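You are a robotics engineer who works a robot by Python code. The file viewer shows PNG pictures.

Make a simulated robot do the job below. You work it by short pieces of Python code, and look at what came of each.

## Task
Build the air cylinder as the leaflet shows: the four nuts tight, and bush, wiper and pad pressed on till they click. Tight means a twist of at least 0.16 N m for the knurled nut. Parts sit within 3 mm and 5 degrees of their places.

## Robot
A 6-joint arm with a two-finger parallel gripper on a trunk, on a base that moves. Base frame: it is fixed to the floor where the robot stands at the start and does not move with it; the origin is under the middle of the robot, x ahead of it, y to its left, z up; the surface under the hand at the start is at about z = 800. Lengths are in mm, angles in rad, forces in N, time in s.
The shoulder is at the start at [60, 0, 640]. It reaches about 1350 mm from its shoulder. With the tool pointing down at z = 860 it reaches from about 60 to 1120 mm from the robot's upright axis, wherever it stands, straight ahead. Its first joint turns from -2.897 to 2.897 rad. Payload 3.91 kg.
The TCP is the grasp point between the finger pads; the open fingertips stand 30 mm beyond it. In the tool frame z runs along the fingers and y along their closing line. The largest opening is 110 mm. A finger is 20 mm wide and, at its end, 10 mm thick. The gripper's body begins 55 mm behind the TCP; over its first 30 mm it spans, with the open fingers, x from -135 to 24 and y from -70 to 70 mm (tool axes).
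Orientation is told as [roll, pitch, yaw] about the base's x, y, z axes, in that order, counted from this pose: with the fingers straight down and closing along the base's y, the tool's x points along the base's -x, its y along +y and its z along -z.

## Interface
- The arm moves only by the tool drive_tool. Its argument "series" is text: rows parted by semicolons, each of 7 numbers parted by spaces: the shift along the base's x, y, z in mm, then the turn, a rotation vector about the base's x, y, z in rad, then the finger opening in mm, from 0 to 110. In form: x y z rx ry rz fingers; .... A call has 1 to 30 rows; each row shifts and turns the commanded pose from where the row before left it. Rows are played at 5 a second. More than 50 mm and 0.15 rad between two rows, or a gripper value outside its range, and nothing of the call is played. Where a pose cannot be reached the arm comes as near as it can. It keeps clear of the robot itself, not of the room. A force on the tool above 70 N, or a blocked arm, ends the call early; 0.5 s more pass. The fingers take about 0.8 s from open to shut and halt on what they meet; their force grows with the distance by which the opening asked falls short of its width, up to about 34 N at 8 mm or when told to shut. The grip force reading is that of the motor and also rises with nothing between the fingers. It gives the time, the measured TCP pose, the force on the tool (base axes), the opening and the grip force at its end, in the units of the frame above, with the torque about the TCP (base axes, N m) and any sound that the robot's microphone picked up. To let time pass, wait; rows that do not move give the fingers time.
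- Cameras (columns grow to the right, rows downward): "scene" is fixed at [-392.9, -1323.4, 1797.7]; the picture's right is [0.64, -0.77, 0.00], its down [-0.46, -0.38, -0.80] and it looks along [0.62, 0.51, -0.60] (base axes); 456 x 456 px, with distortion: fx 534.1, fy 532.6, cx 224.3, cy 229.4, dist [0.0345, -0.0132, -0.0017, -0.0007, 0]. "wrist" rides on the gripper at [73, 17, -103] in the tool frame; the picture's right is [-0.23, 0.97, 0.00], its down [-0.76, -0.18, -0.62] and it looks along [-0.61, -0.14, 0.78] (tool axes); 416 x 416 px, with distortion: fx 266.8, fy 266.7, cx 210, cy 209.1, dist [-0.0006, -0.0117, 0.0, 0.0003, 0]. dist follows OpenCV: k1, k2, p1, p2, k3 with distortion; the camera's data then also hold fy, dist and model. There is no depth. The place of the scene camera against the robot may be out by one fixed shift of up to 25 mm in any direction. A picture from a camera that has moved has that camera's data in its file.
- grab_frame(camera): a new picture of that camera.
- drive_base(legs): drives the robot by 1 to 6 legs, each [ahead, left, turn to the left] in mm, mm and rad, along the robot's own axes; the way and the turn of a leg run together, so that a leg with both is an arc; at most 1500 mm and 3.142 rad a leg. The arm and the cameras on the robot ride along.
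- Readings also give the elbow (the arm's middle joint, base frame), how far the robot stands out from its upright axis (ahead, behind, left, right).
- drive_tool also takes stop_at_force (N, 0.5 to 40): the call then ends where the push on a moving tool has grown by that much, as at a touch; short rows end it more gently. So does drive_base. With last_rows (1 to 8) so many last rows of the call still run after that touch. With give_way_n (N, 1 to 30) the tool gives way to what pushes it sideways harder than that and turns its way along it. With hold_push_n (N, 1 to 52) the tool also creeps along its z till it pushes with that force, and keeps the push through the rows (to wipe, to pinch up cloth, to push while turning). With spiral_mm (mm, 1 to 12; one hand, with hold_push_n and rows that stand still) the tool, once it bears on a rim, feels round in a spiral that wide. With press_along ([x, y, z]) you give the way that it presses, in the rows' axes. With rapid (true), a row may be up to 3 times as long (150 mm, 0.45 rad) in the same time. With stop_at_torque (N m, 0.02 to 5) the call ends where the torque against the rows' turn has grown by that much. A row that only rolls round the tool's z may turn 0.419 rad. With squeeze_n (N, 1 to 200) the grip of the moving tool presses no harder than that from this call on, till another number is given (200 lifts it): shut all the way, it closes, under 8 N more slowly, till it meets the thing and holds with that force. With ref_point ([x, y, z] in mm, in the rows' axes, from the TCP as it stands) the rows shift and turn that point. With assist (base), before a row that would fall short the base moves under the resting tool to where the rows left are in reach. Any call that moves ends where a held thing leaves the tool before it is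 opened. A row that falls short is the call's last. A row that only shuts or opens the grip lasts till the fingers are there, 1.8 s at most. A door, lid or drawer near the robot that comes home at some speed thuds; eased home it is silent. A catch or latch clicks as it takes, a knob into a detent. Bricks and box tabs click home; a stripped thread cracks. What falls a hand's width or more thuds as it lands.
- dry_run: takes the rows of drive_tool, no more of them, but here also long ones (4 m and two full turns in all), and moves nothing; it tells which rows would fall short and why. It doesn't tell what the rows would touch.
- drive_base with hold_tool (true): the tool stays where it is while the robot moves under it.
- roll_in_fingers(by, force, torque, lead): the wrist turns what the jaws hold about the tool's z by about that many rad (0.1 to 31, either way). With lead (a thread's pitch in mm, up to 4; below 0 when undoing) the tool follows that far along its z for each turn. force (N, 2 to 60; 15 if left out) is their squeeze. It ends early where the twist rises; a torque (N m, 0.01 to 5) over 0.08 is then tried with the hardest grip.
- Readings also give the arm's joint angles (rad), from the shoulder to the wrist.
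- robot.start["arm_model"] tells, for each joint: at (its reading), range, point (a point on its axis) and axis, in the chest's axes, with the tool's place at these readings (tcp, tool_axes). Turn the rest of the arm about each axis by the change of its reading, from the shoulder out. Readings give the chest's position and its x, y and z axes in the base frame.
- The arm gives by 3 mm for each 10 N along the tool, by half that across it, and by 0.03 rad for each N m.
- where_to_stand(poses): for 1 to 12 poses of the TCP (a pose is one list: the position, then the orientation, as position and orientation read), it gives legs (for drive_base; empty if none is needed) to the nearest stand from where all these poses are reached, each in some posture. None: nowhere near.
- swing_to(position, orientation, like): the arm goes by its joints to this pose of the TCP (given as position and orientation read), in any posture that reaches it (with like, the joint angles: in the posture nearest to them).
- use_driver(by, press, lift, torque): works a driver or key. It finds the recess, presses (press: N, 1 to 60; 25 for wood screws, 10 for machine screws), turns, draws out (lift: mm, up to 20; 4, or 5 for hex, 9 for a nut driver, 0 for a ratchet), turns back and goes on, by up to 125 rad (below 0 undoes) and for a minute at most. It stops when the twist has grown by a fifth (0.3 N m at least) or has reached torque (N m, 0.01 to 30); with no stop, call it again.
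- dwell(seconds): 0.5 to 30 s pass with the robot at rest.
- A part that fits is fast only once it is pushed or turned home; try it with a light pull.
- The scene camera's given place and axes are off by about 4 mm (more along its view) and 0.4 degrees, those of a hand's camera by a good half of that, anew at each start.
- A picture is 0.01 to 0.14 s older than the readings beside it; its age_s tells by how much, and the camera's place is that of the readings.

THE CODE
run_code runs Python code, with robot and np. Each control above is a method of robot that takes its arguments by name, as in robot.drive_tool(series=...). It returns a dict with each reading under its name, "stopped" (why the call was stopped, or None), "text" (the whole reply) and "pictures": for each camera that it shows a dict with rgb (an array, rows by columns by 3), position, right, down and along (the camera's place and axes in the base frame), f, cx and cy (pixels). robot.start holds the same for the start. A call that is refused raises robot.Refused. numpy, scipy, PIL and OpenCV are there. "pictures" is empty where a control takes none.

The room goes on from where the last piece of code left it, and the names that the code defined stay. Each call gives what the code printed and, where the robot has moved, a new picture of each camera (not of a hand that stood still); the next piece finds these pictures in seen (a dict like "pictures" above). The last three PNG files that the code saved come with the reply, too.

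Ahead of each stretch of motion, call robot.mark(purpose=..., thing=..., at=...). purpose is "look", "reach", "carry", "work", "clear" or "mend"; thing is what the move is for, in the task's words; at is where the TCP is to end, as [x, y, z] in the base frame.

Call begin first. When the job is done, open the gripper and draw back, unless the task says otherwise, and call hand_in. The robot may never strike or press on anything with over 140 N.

Request:
begin()

```text
The code runs in /workdir/runs/start0.
t: 0.0
position: [514.0, -297.8, 1173.4]
orientation: [0.001, 0.001, 0.001]
force: [-0.7, 0.5, 0.8]
moment: [0.0, -0.02, 0.0]
gripper_width: 110.3
grasp_force: 0.1
joint angles: [0.581, -0.059, 0.0, 1.445, 0.0, 1.756, -0.581]
elbow: [69.1, -6.9, 1238.2]
robot x, y, heading: [-3.1, 0.1, -0.001]
stands out: [652.0, 305.0, 305.0, 368.0]
chest position: [60.6, -0.9, 639.0]
chest axes: [[1.0, 0.0, -0.0024], [0.0, 1.0, 0.0009], [0.0024, -0.0009, 1.0]]
at 0 s; pictures: scene, wrist
```

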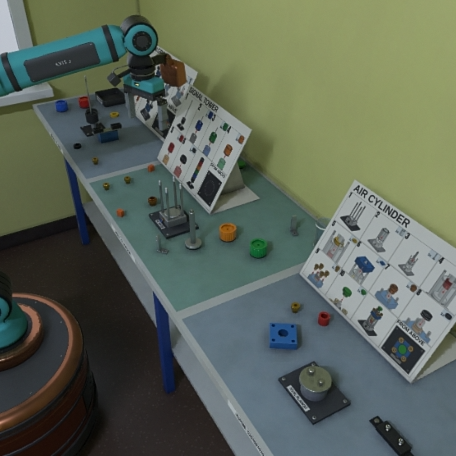

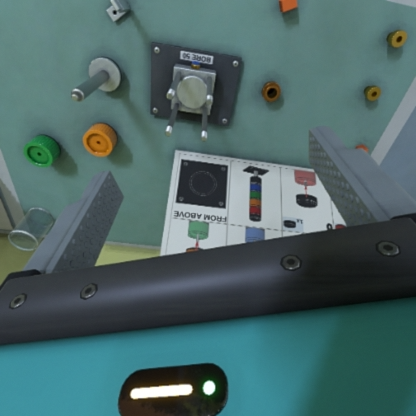

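```python
from PIL import Image
import cv2, os
print(robot.start.keys())
for k,v in robot.start.items():
    if k!='pictures': print(k, v)
for c,p in robot.start['pictures'].items():
    print(c,{k:v for k,v in p.items() if k!='rgb'})
def save(img,name,scale=2,crop=None):
    im=Image.fromarray(img)
    if crop: im=im.crop(crop)
    im=im.resize((int(im.width*scale),int(im.height*scale)),Image.BICUBIC)
    im.save(name)
save(robot.start['pictures']['scene']['rgb'],'s.png',2.5)
save(robot.start['pictures']['scene']['rgb'],'s2.png',6,(285,170,456,400))
save(robot.start['pictures']['wrist']['rgb'],'w.png',2.5)
print(os.getcwd(), os.listdir('.'))
```

```text
dict_keys(['stopped', 'text', 't', 'position', 'orientation', 'force', 'moment', 'gripper_width', 'grasp_force', 'joint angles', 'elbow', 'robot x, y, heading', 'stands out', 'chest position', 'chest axes', 'pictures', 'arm_model'])
stopped None
text t: 0.0
position: [514.0, -297.8, 1173.4]
orientation: [0.001, 0.001, 0.001]
force: [-0.7, 0.5, 0.8]
moment: [0.0, -0.02, 0.0]
gripper_width: 110.3
grasp_force: 0.1
joint angles: [0.581, -0.059, 0.0, 1.445, 0.0, 1.756, -0.581]
elbow: [69.1, -6.9, 1238.2]
robot x, y, heading: [-3.1, 0.1, -0.001]
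stands out: [652.0, 305.0, 305.0, 368.0]
chest position: [60.6, -0.9, 639.0]
chest axes: [[1.0, 0.0, -0.0024], [0.0, 1.0, 0.0009], [0.0024, -0.0009, 1.0]]
t 0.0
position [514.0, -297.8, 1173.4]
orientation [0.001, 0.001, 0.001]
force [-0.7, 0.5, 0.8]
moment [0.0, -0.02, 0.0]
gripper_width 110.3
grasp_force 0.1
joint angles [0.581, -0.059, 0.0, 1.445, 0.0, 1.756, -0.581]
elbow [69.1, -6.9, 1238.2]
robot x, y, heading [-3.1, 0.1, -0.001]
stands out [652.0, 305.0, 305.0, 368.0]
chest position [60.6, -0.9, 639.0]
chest axes [[1.0, 0.0, -0.0024], [0.0, 1.0, 0.0009], [0.0024, -0.0009, 1.0]]
arm_model {'at': [0.58154, -0.05986, 0.0, 1.44531, 0.0007, 1.7551, -0.58137], 'range': [[-2.86234, 2.86234], [-1.46608, 2.05949], [0.0, 0.0], [0.03491, 2.56563], [-2.86234, 2.86234], [-2.00713, 2.00713], [-3.00197, 3.00197]], 'point': [[-1.2, 0.5, -149.3], [-1.5, 0.6, 0.7], [-10.9, 6.6, 178.2], [5.9, -4.7, 595.2], [142.4, -94.5, 673.4], [447.9, -295.3, 742.9], [448.1, -295.4, 672.9]], 'axis': [[0.0024, -0.0009, -1.0], [0.5493, 0.8356, 0.0005], [0.0, 0.0, 0.0], [0.5493, 0.8356, 0.0005], [0.8208, -0.5397, 0.1869], [0.5492, 0.8357, 0.0012], [0.0038, -0.001, -1.0]], 'slides': [False, False, False, False, False, False, False], 'tcp': [448.6, -295.5, 537.9], 'tool_axes': [[-1.0, 0.0, -0.0038], [0.0, 1.0, -0.001], [0.0038, -0.001, -1.0]]}
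scene {'position': array([ -392.9, -1323.4,  1797.7]), 'right': array([ 0.6384, -0.7697,  0.    ]), 'down': array([-0.4625, -0.3836, -0.7994]), 'along': array([ 0.6152,  0.5103, -0.6009]), 'f': 534.1, 'cx': 224.3, 'cy': 229.4, 'fy': 532.6, 'dist': array([ 0.0345, -0.0132, -0.0017, -0.0007,  0.    ]), 'model': 'radial', 'age_s': 0.026}
wrist {'position': array([ 440.6, -280.8, 1277. ]), 'right': array([0.2278, 0.9737, 0.0017]), 'down': array([ 0.7613, -0.1793,  0.6231]), 'along': array([ 0.607 , -0.1406, -0.7822]), 'f': 266.8, 'cx': 210.0, 'cy': 209.1, 'fy': 266.7, 'dist': array([-0.0006, -0.0117,  0.    ,  0.0003,  0.    ]), 'model': 'radial', 'age_s': 0.046}
/workdir/runs/start0 ['now.json', '.link', '.new', '.mark', 's.png', 'w.png', '.shown', 's2.png', 'printed.txt', 'pics']
at 0 s; pictures: s.png, s2.png, w.png
```

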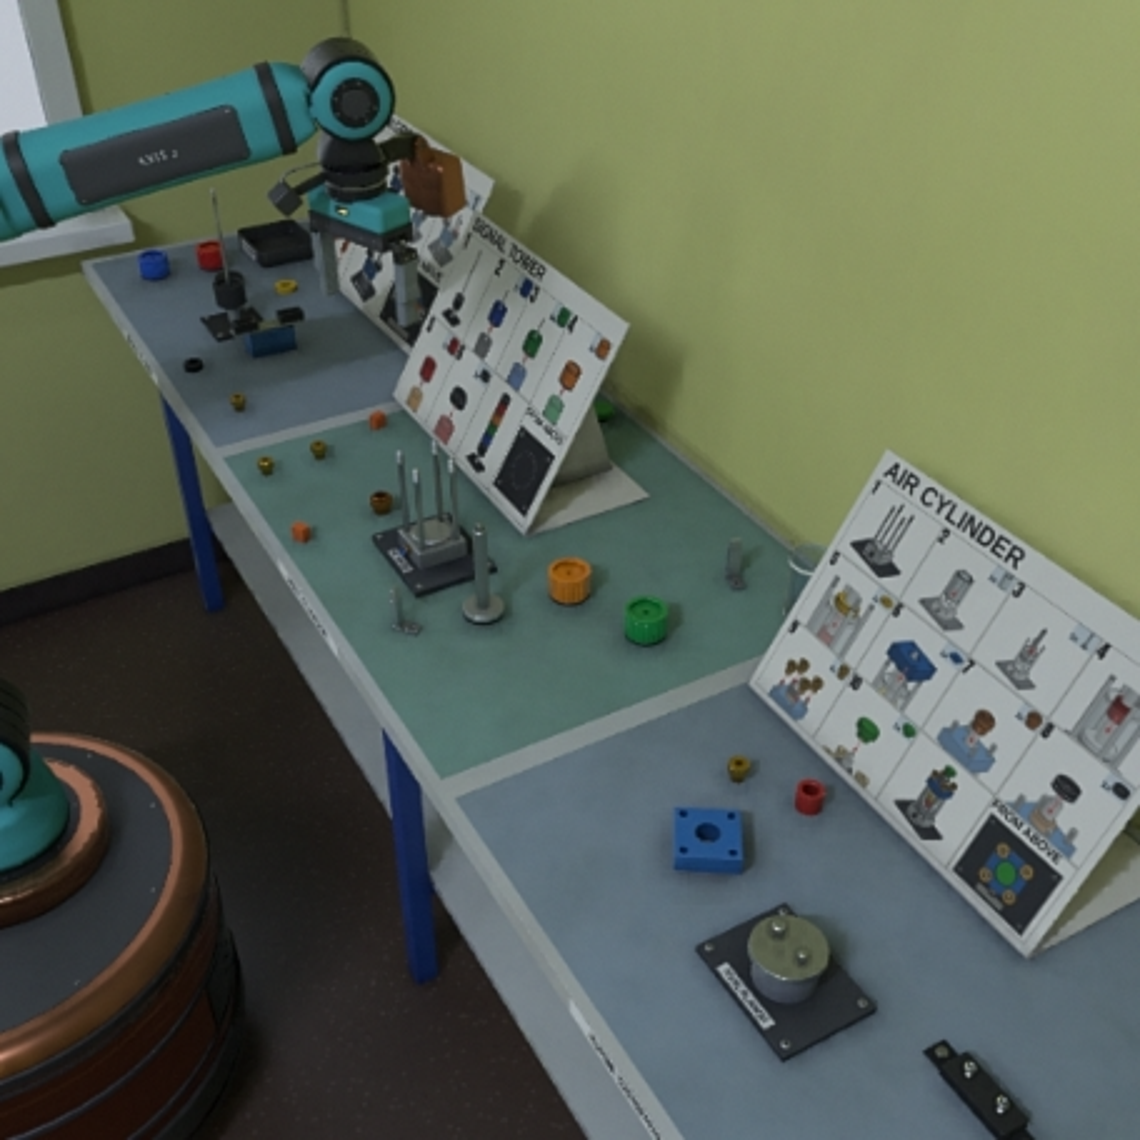

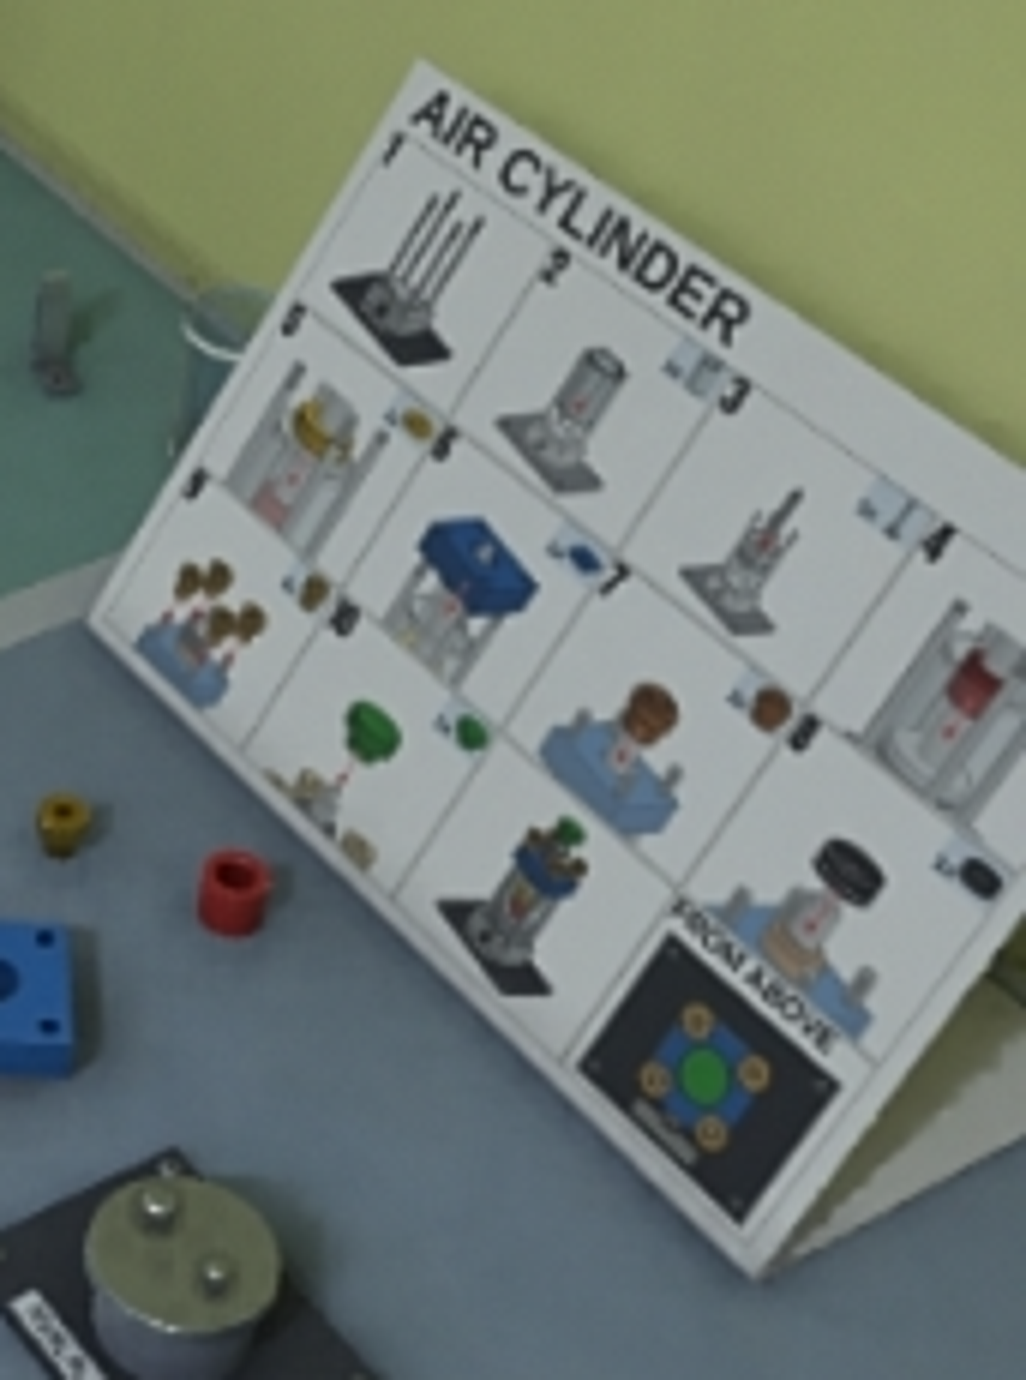

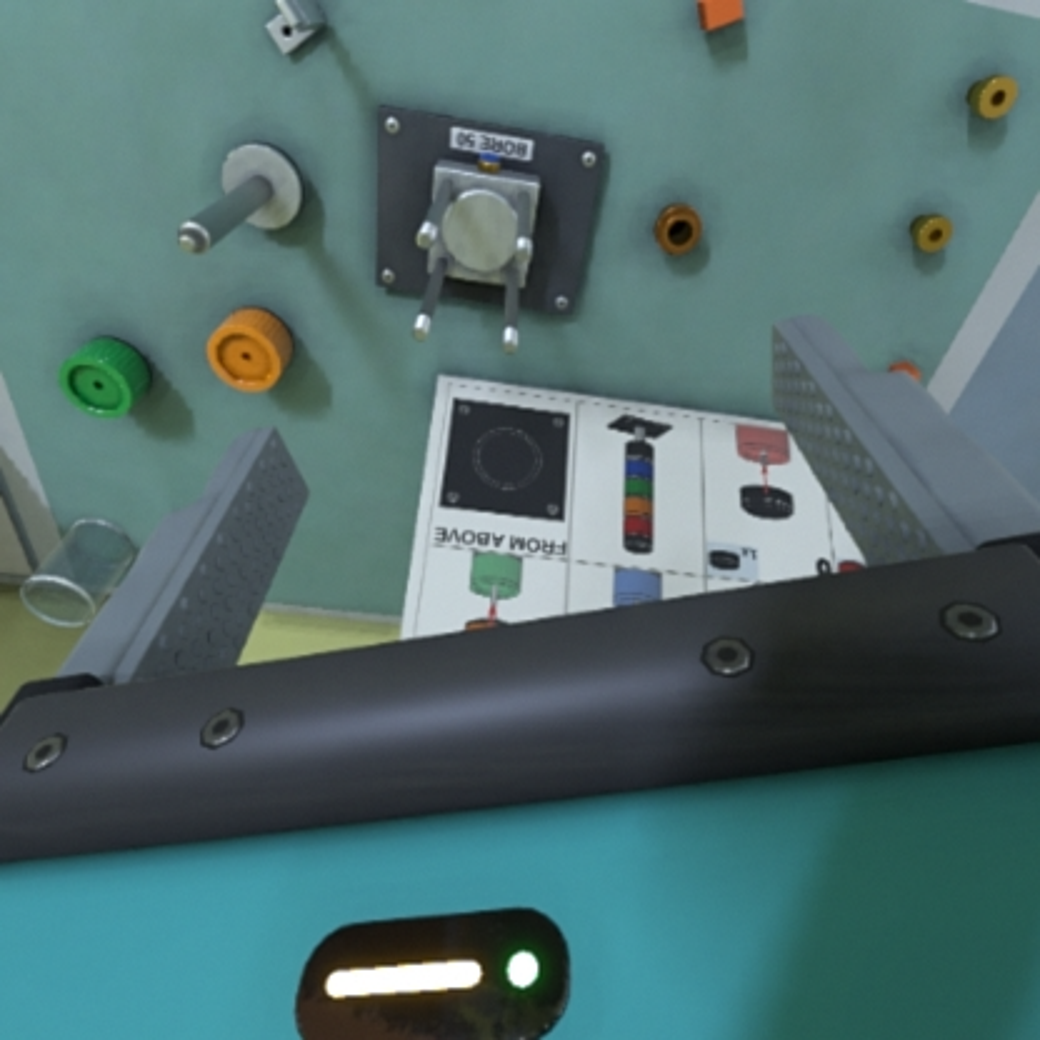

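```python
from scipy.spatial.transform import Rotation as Rot
def K(p): return np.array([[p['f'],0,p['cx']],[0,p.get('fy',p['f']),p['cy']],[0,0,1.]])
def RC(p):
    M=np.array([p['right'],p['down'],p['along']],float)
    u,s,vt=np.linalg.svd(M); return u@vt
def ray(p,uv):
    n=cv2.undistortPoints(np.array([[uv]],float),K(p),np.array(p['dist'],float))[0,0]
    d=RC(p).T@np.array([n[0],n[1],1.]); return d/np.linalg.norm(d)
def onz(p,uv,z):
    d=ray(p,uv); o=np.array(p['position'],float); return o+d*(z-o[2])/d[2]
def proj(p,P):
    P=np.atleast_2d(np.array(P,float)); c=(P-np.array(p['position']))@RC(p).T
    x=c[:,0]/c[:,2]; y=c[:,1]/c[:,2]; r2=x*x+y*y; k1,k2,p1,p2,k3=p['dist']
    g=1+k1*r2+k2*r2*r2+k3*r2**3
    xd=x*g+2*p1*x*y+p2*(r2+2*x*x); yd=y*g+p1*(r2+2*y*y)+2*p2*x*y
    return np.stack([xd*p['f']+p['cx'],yd*p.get('fy',p['f'])+p['cy']],1)
def tri(obs):
    A=np.zeros((3,3));b=np.zeros(3)
    for p,uv in obs:
        d=ray(p,uv);M=np.eye(3)-np.outer(d,d);A+=M;b+=M@np.array(p['position'])
    X=np.linalg.solve(A,b)
    return X,[np.round(proj(p,X)[0]-uv,2) for p,uv in obs]
def ortho(p,z,x0,x1,y0,y1,s=1.0,img=None,grid=50):
    # picture: up = +x, left = +y
    H=int((x1-x0)*s);W=int((y1-y0)*s)
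    xs=x1-(np.arange(H)+.5)/s; ys=y1-(np.arange(W)+.5)/s
    X,Y=np.meshgrid(xs,ys,indexing='ij')
    uv=proj(p,np.stack([X.ravel(),Y.ravel(),np.full(X.size,z)],1)).astype(np.float32)
    im=cv2.remap(p['rgb'] if img is None else img,uv[:,0].reshape(H,W),uv[:,1].reshape(H,W),cv2.INTER_CUBIC)
    im=np.ascontiguousarray(im)
    if grid:
        for x in np.arange(np.ceil(x0/grid)*grid,x1,grid):
            r=int((x1-x)*s); cv2.line(im,(0,r),(8,r),(255,255,0),1); cv2.putText(im,str(int(x)),(10,r+4),0,0.4,(255,255,0),1)
        for y in np.arange(np.ceil(y0/grid)*grid,y1,grid):
            c=int((y1-y)*s); cv2.line(im,(c,0),(c,8),(255,255,0),1); cv2.putText(im,str(int(y)),(c-14,20),0,0.4,(255,255,0),1)
    return im
S0=robot.start['pictures']['scene']; W0=robot.start['pictures']['wrist']
fr=[robot.grab_frame(camera='scene')['pictures']['scene']['rgb'].astype(float) for i in range(12)]
print(np.std(fr,0).mean())
Savg=np.clip(np.mean(fr,0),0,255).astype(np.uint8)
Image.fromarray(ortho(S0,800,250,950,-1300,750,0.75,Savg,100)).save('o.png')
save(np.clip(Savg*1.3,0,255).astype(np.uint8),'s2.png',7,(25,55,185,205))
save(np.clip(Savg*1.3,0,255).astype(np.uint8),'s3.png',7,(180,130,345,280))
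```

```text
0.7170062421672119
at 0 s; pictures: o.png, s2.png, s3.png
```

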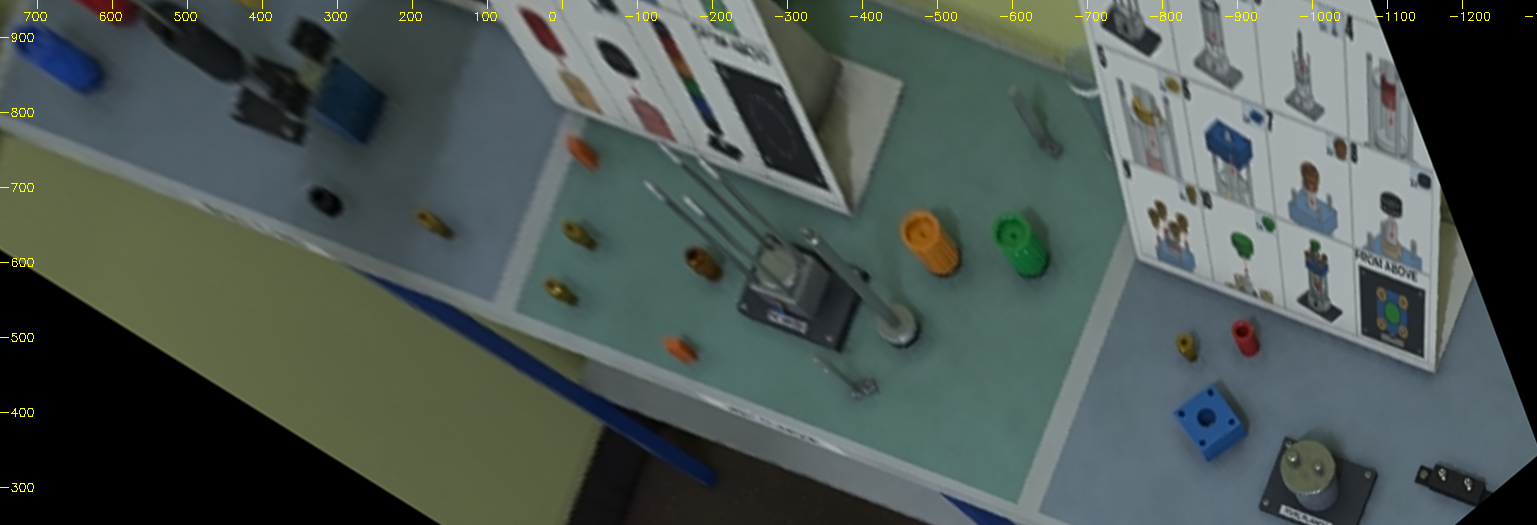

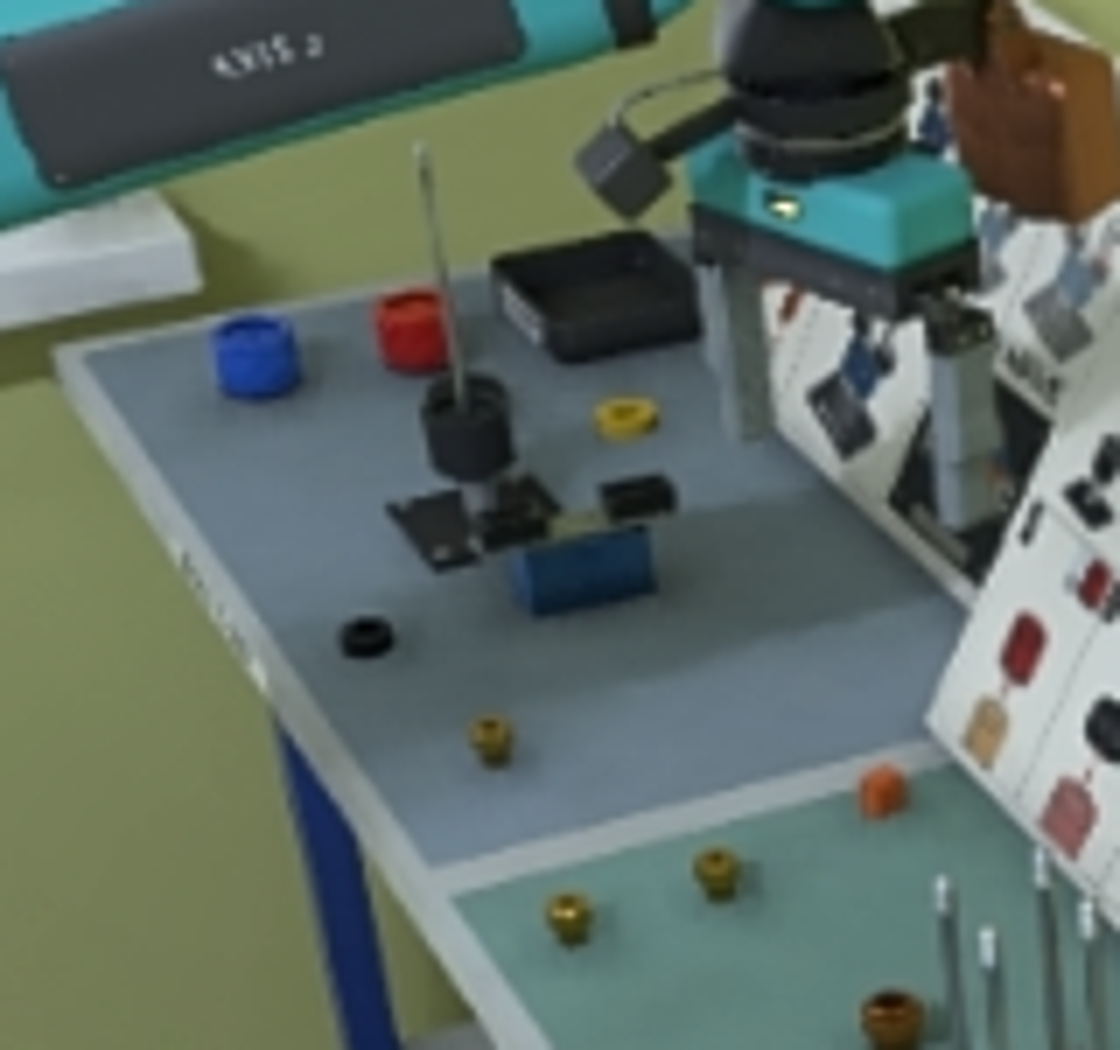

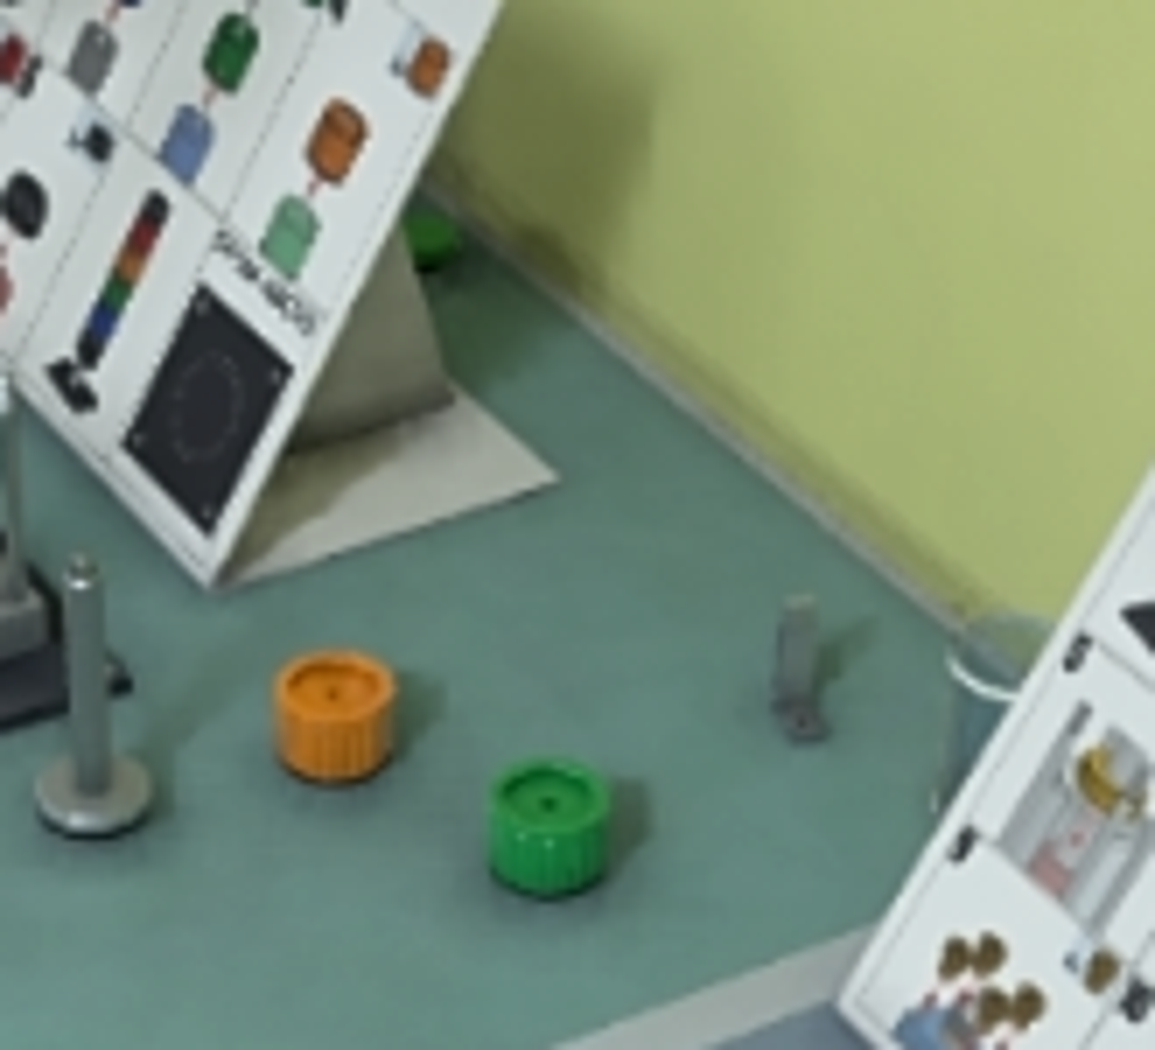

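```python
# leaflet plane
bl=onz(S0,(285+88/6,170+625/6),800); br=onz(S0,(285+755/6,170+1278/6),800)
print(bl,br,np.linalg.norm(bl-br))
ex=(br-bl)/np.linalg.norm(br-bl)
d=ray(S0,(285+420/6,170+58/6)); o=np.array(S0['position'])
t=np.dot(bl-o,ex)/np.dot(d,ex); tl=o+t*d; print(tl,np.linalg.norm(tl-bl))
ey=(tl-bl)/np.linalg.norm(tl-bl)
def planeview(p,org,ex,ey,w,h,s,img=None):
    U,V=np.meshgrid((np.arange(int(w*s))+.5)/s,h-(np.arange(int(h*s))+.5)/s)
    P=org+U.reshape(-1,1)*ex+V.reshape(-1,1)*ey
    uv=proj(p,P).astype(np.float32)
    return cv2.remap(p['rgb'] if img is None else img,uv[:,0].reshape(U.shape),uv[:,1].reshape(U.shape),cv2.INTER_LANCZOS4)
Image.fromarray(np.clip(planeview(S0,bl,ex,ey,np.linalg.norm(bl-br),np.linalg.norm(tl-bl),3.2,Savg)*1.35,0,255).astype(np.uint8)).save('leaf.png')
fr=[robot.grab_frame(camera='wrist')['pictures']['wrist']['rgb'].astype(float) for i in range(8)]
Wavg=np.clip(np.mean(fr,0),0,255).astype(np.uint8)
save(Wavg,'w2.png',7,(140,30,290,150))
save(np.clip(Savg*1.3,0,255).astype(np.uint8),'s3.png',12,(140,170,210,255))
```

```text
[ 602.328312   -771.61046947  800.        ] [  453.16295063 -1164.20990522   800.        ] 419.98169244666013
[ 741.55905154 -824.51019801 1064.08195058] 303.1878241831535
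at 0 s; pictures: leaf.png, w2.png, s3.png
```

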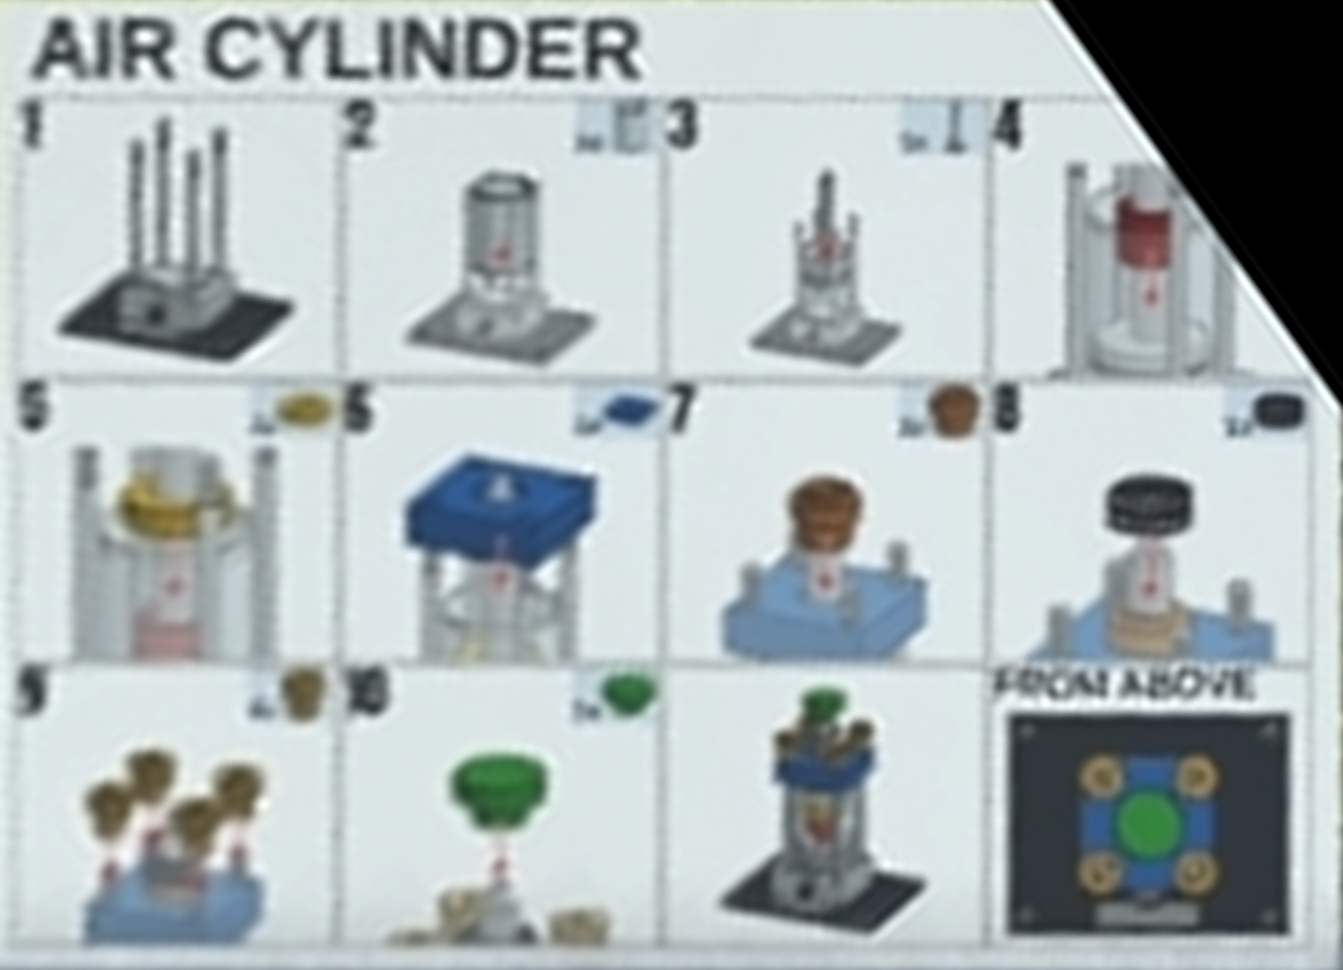

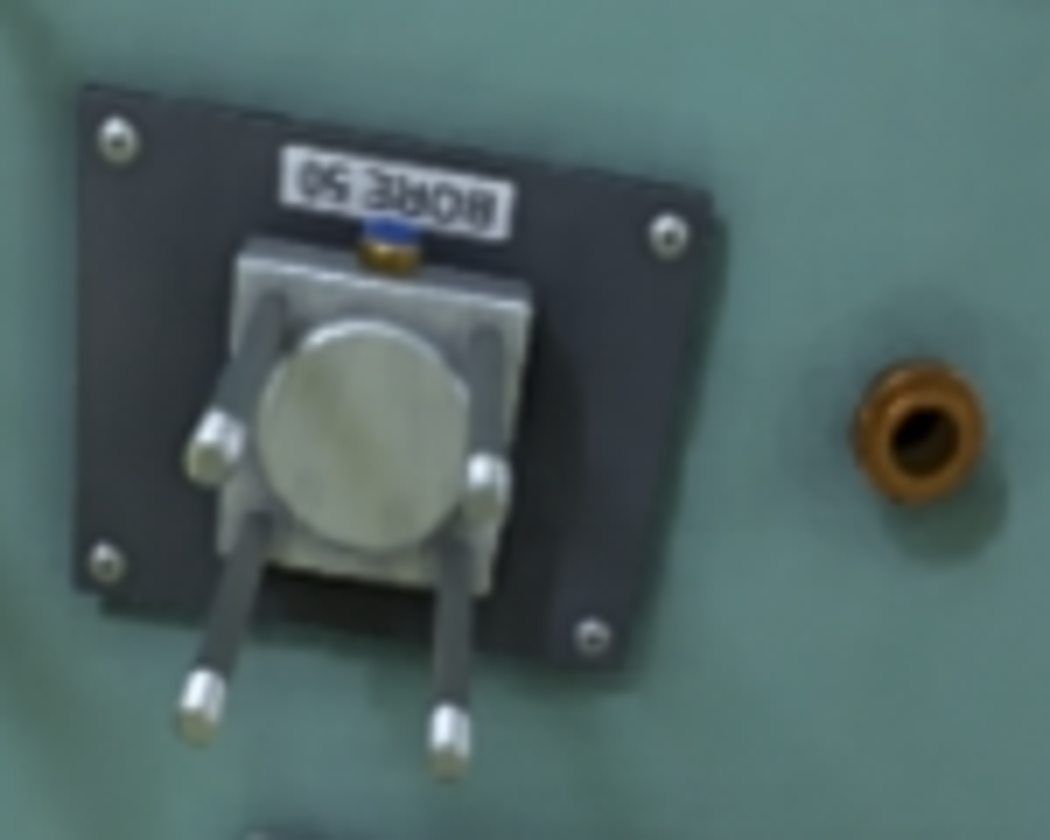

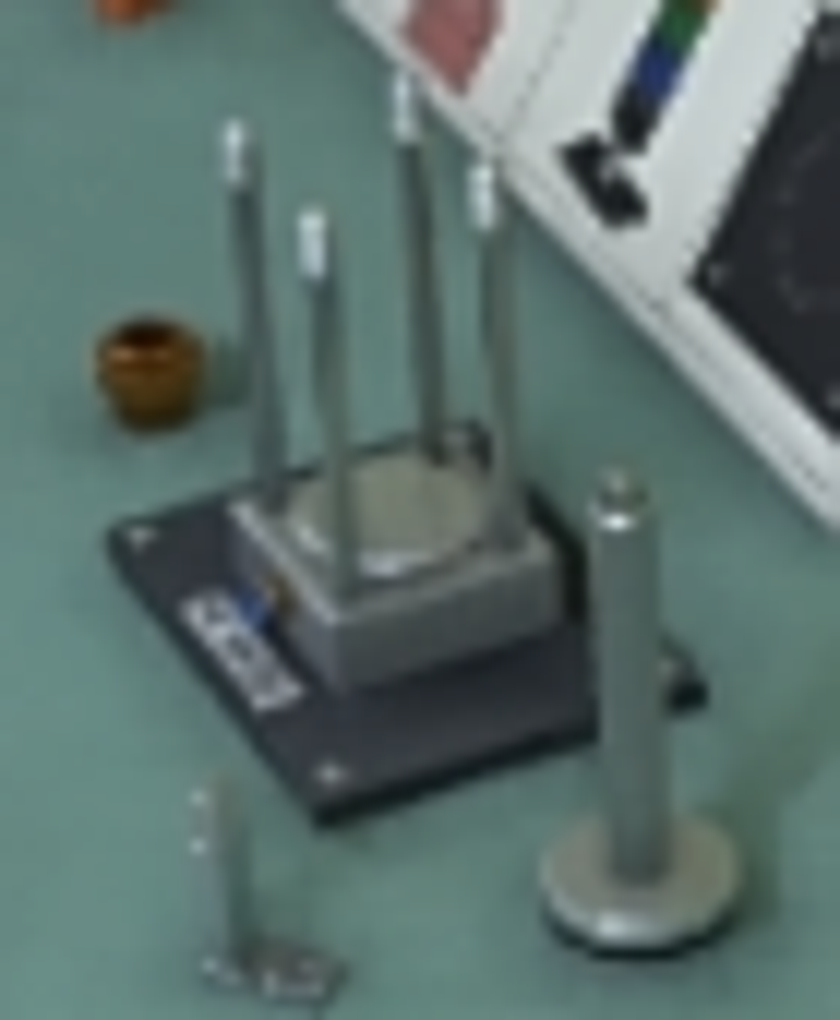

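```python
def cp(u,v,s,x0,y0): return np.array([x0+u/s-.5,y0+v/s-.5])
w=lambda u,v:cp(u,v,7,140,30); s_=lambda u,v:cp(u,v,12,140,170); wf=lambda u,v:cp(u,v,2.5,0,0); sf=lambda u,v:cp(u,v,2.5,0,0)
pts={'scrFR':(w(117,140),s_(332,772)),'scrFL':(w(668,235),s_(140,535)),'scrBR':(w(105,563),s_(675,670)),'scrBL':(w(592,636),s_(460,440)),
'rodFR':(w(208,462),s_(315,212)),'rodFL':(w(487,502),s_(238,125)),'rodBR':(w(197,722),s_(485,165)),'rodBL':(w(449,760),s_(405,78)),
'boss':(w(372,438),s_(395,505)),'bush':(w(922,440),s_(150,338)),'pistontop':(wf(188,241),s_(620,485)),
'orange':(wf(246,356),cp(333,692,7,180,130)),'green':(wf(98,384),cp(548,802,7,180,130)),
'nutA':(wf(997,97),cp(568,905,7,25,55)),'nutB':(wf(934,234),cp(716,860,7,25,55)),
'leafBR':(wf(440,376),cp(212,588,7,180,130)),'tubetop':(wf(57,598),cp(1005,655,7,180,130))}
for k,(a,b) in pts.items():
    X,e=tri([(W0,a),(S0,b)]); print(k,X.round(1),e)
for k,uv,z in [('yellow',cp(627,412,7,25,55),808),('wiper',cp(367,632,7,25,55),810),('nutC',cp(491,728,7,25,55),820),('pad',cp(425,232,7,180,130),818),('nutD',sf(738,763),820),('red',sf(810,788),825),('cap',sf(708,832),822)]:
    print(k,onz(S0,uv,z).round(0))
print('tube bottom',onz(W0,wf(100,548),800))
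for uv in [(420,175),(950,625)]: print('wall',onz(S0,cp(*uv,7,180,130),800))
for uv in [(265,603),(400,617)]: print('wall w',onz(W0,wf(*uv),800))
```

```text
scrFR [ 482.5 -372.5  817.8] [array([-0.11,  0.44]), array([-0.19,  0.06])]
scrFL [ 526.3 -260.4  816.9] [array([ 0.23, -0.56]), array([ 0.25, -0.06])]
scrBR [ 568.7 -408.1  816.1] [array([-0.37,  1.69]), array([-0.81,  0.43])]
scrBL [ 610.8 -294.8  817.5] [array([-0.08,  0.25]), array([-0.12,  0.06])]
rodFR [ 516.6 -346.1  957.1] [array([-0.1 ,  0.39]), array([-0.14,  0.06])]
rodFL [ 533.1 -303.1  957.2] [array([-0.1 ,  0.33]), array([-0.12,  0.05])]
rodBR [ 558.9 -362.5  956.6] [array([-0.13,  0.64]), array([-0.23,  0.14])]
rodBL [ 575.2 -320.1  957.8] [array([-0.07,  0.27]), array([-0.1 ,  0.06])]
boss [ 547.2 -332.8  846.8] [array([-0.33,  1.15]), array([-0.51,  0.21])]
bush [ 577.5 -212.7  833.1] [array([ 0.09, -0.21]), array([ 0.1 , -0.03])]
pistontop [ 496.1 -462.9  938. ] [array([-0.2 ,  1.49]), array([-0.54,  0.31])]
orange [ 590.5 -515.7  843. ] [array([-0.21,  1.54]), array([-0.72,  0.53])]
green [ 587.1 -631.1  842.3] [array([-0.25,  2.32]), array([-1.11,  0.94])]
nutA [544.5 -24.1 826.1] [array([ 1.53, -1.53]), array([0.7 , 0.08])]
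nutB [614.6 -52.8 830.7] [array([ 1.01, -1.23]), array([ 0.61, -0.06])]
leafBR [ 649.1 -396.5  812.1] [array([-0.23,  1.18]), array([-0.58,  0.4 ])]
tubetop [ 737.4 -750.5  886.2] [array([-0.29,  2.5 ]), array([-1.07,  1.46])]
yellow [960. 417. 808.]
wiper [675. 305. 810.]
nutC [639. 153. 820.]
pad [ 961. -276.  818.]
nutD [ 475. -838.  820.]
red [ 487. -915.  825.]
cap [ 377. -869.  822.]
tube bottom [ 746.86553905 -764.26064885  800.        ]
wall [1033.02636151 -216.11944148  800.        ]
wall [ 857.23368329 -663.37675452  800.        ]
wall w [ 849.6459657  -646.51062157  800.        ]
wall w [ 900.12661732 -520.80973008  800.        ]
at 0 s; pictures: none, as the robot has not moved
```

```python
save(np.clip(Wavg*1.15,0,255).astype(np.uint8),'w2.png',8,(0,130,130,275))
save(np.clip(Savg*1.4,0,255).astype(np.uint8),'s3.png',9,(95,8,205,140))
Image.fromarray(ortho(W0,800,400,1000,-900,100,1.2,Wavg,50)).save('o.png')
```

```text
at 0 s; pictures: w2.png, s3.png, o.png
```

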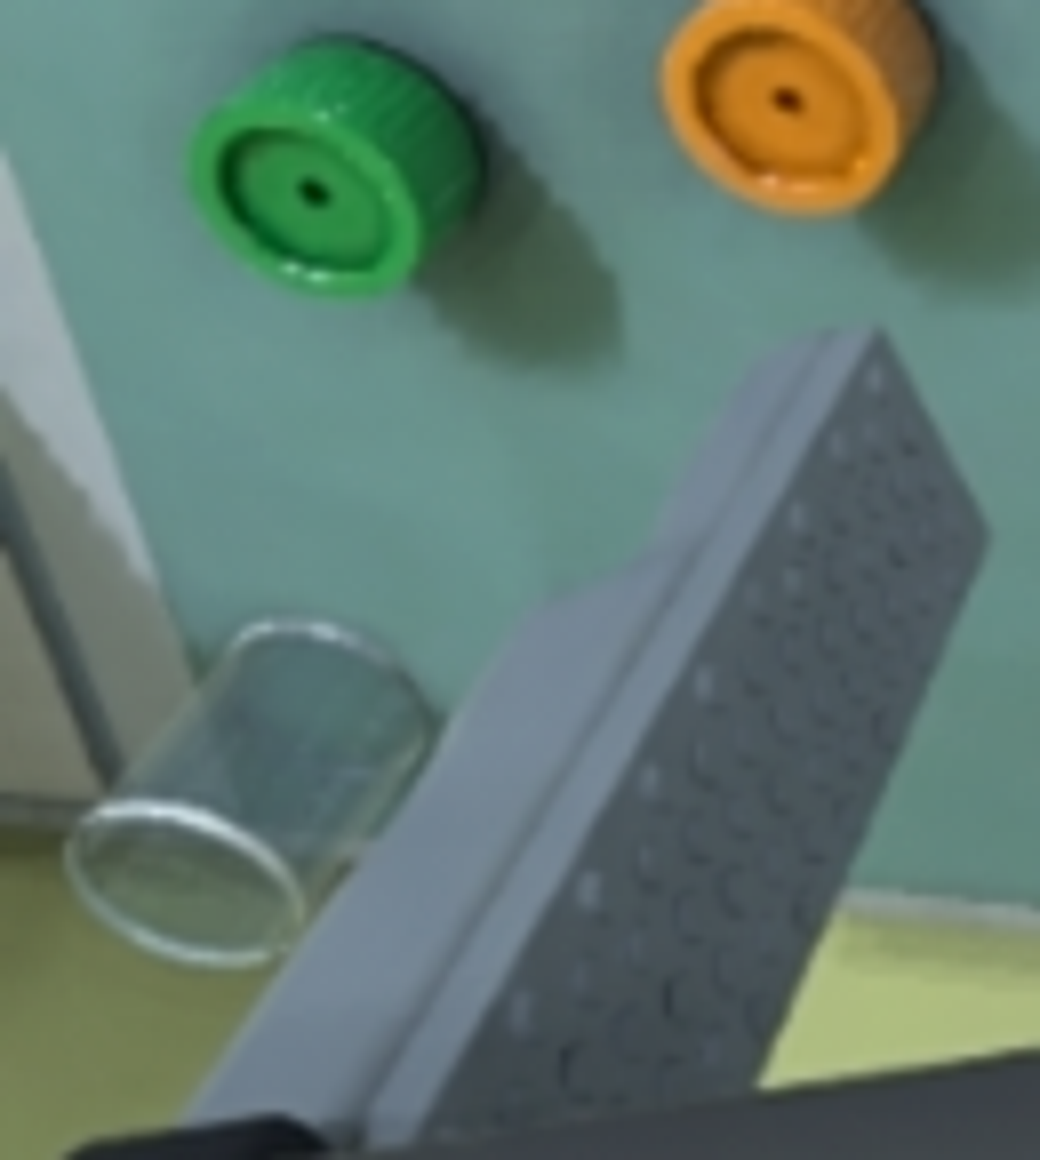

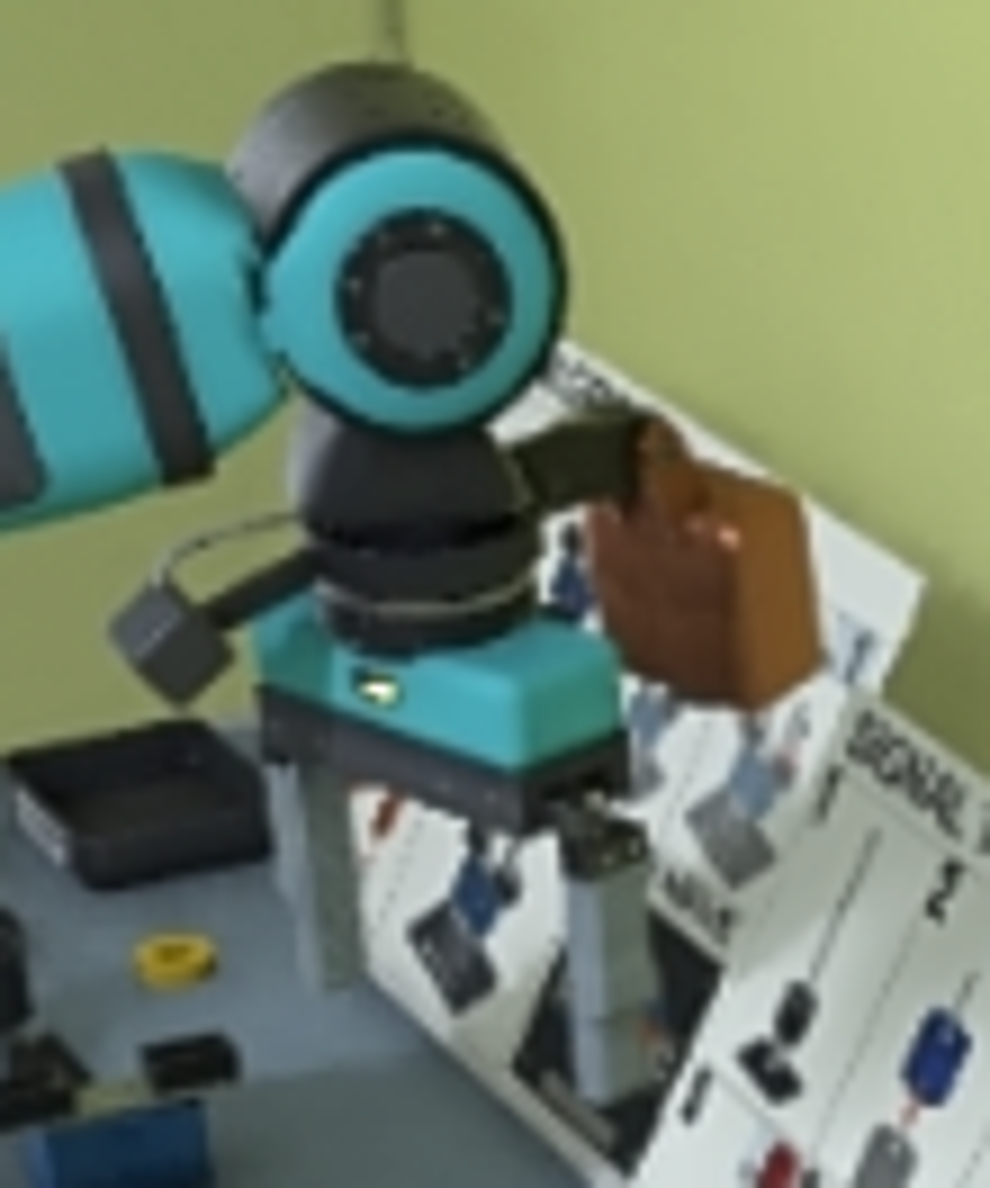

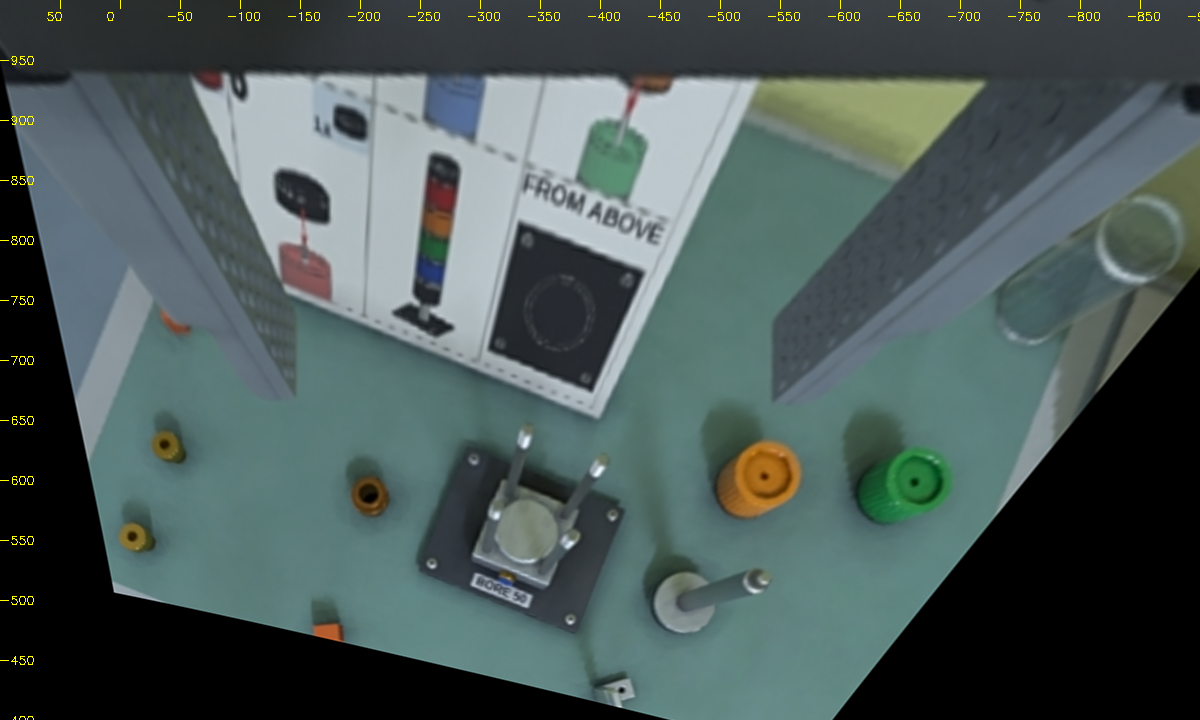

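```python
save(np.clip(Savg*1.5,0,255).astype(np.uint8),'s3.png',6,(0,150,170,300))
save(np.clip(Savg*1.4,0,255).astype(np.uint8),'s2.png',7,(110,0,290,190))
save(np.clip(Savg*1.4,0,255).astype(np.uint8),'s4.png',20,(220,140,270,205))
```

```text
at 0 s; pictures: s3.png, s2.png, s4.png
```

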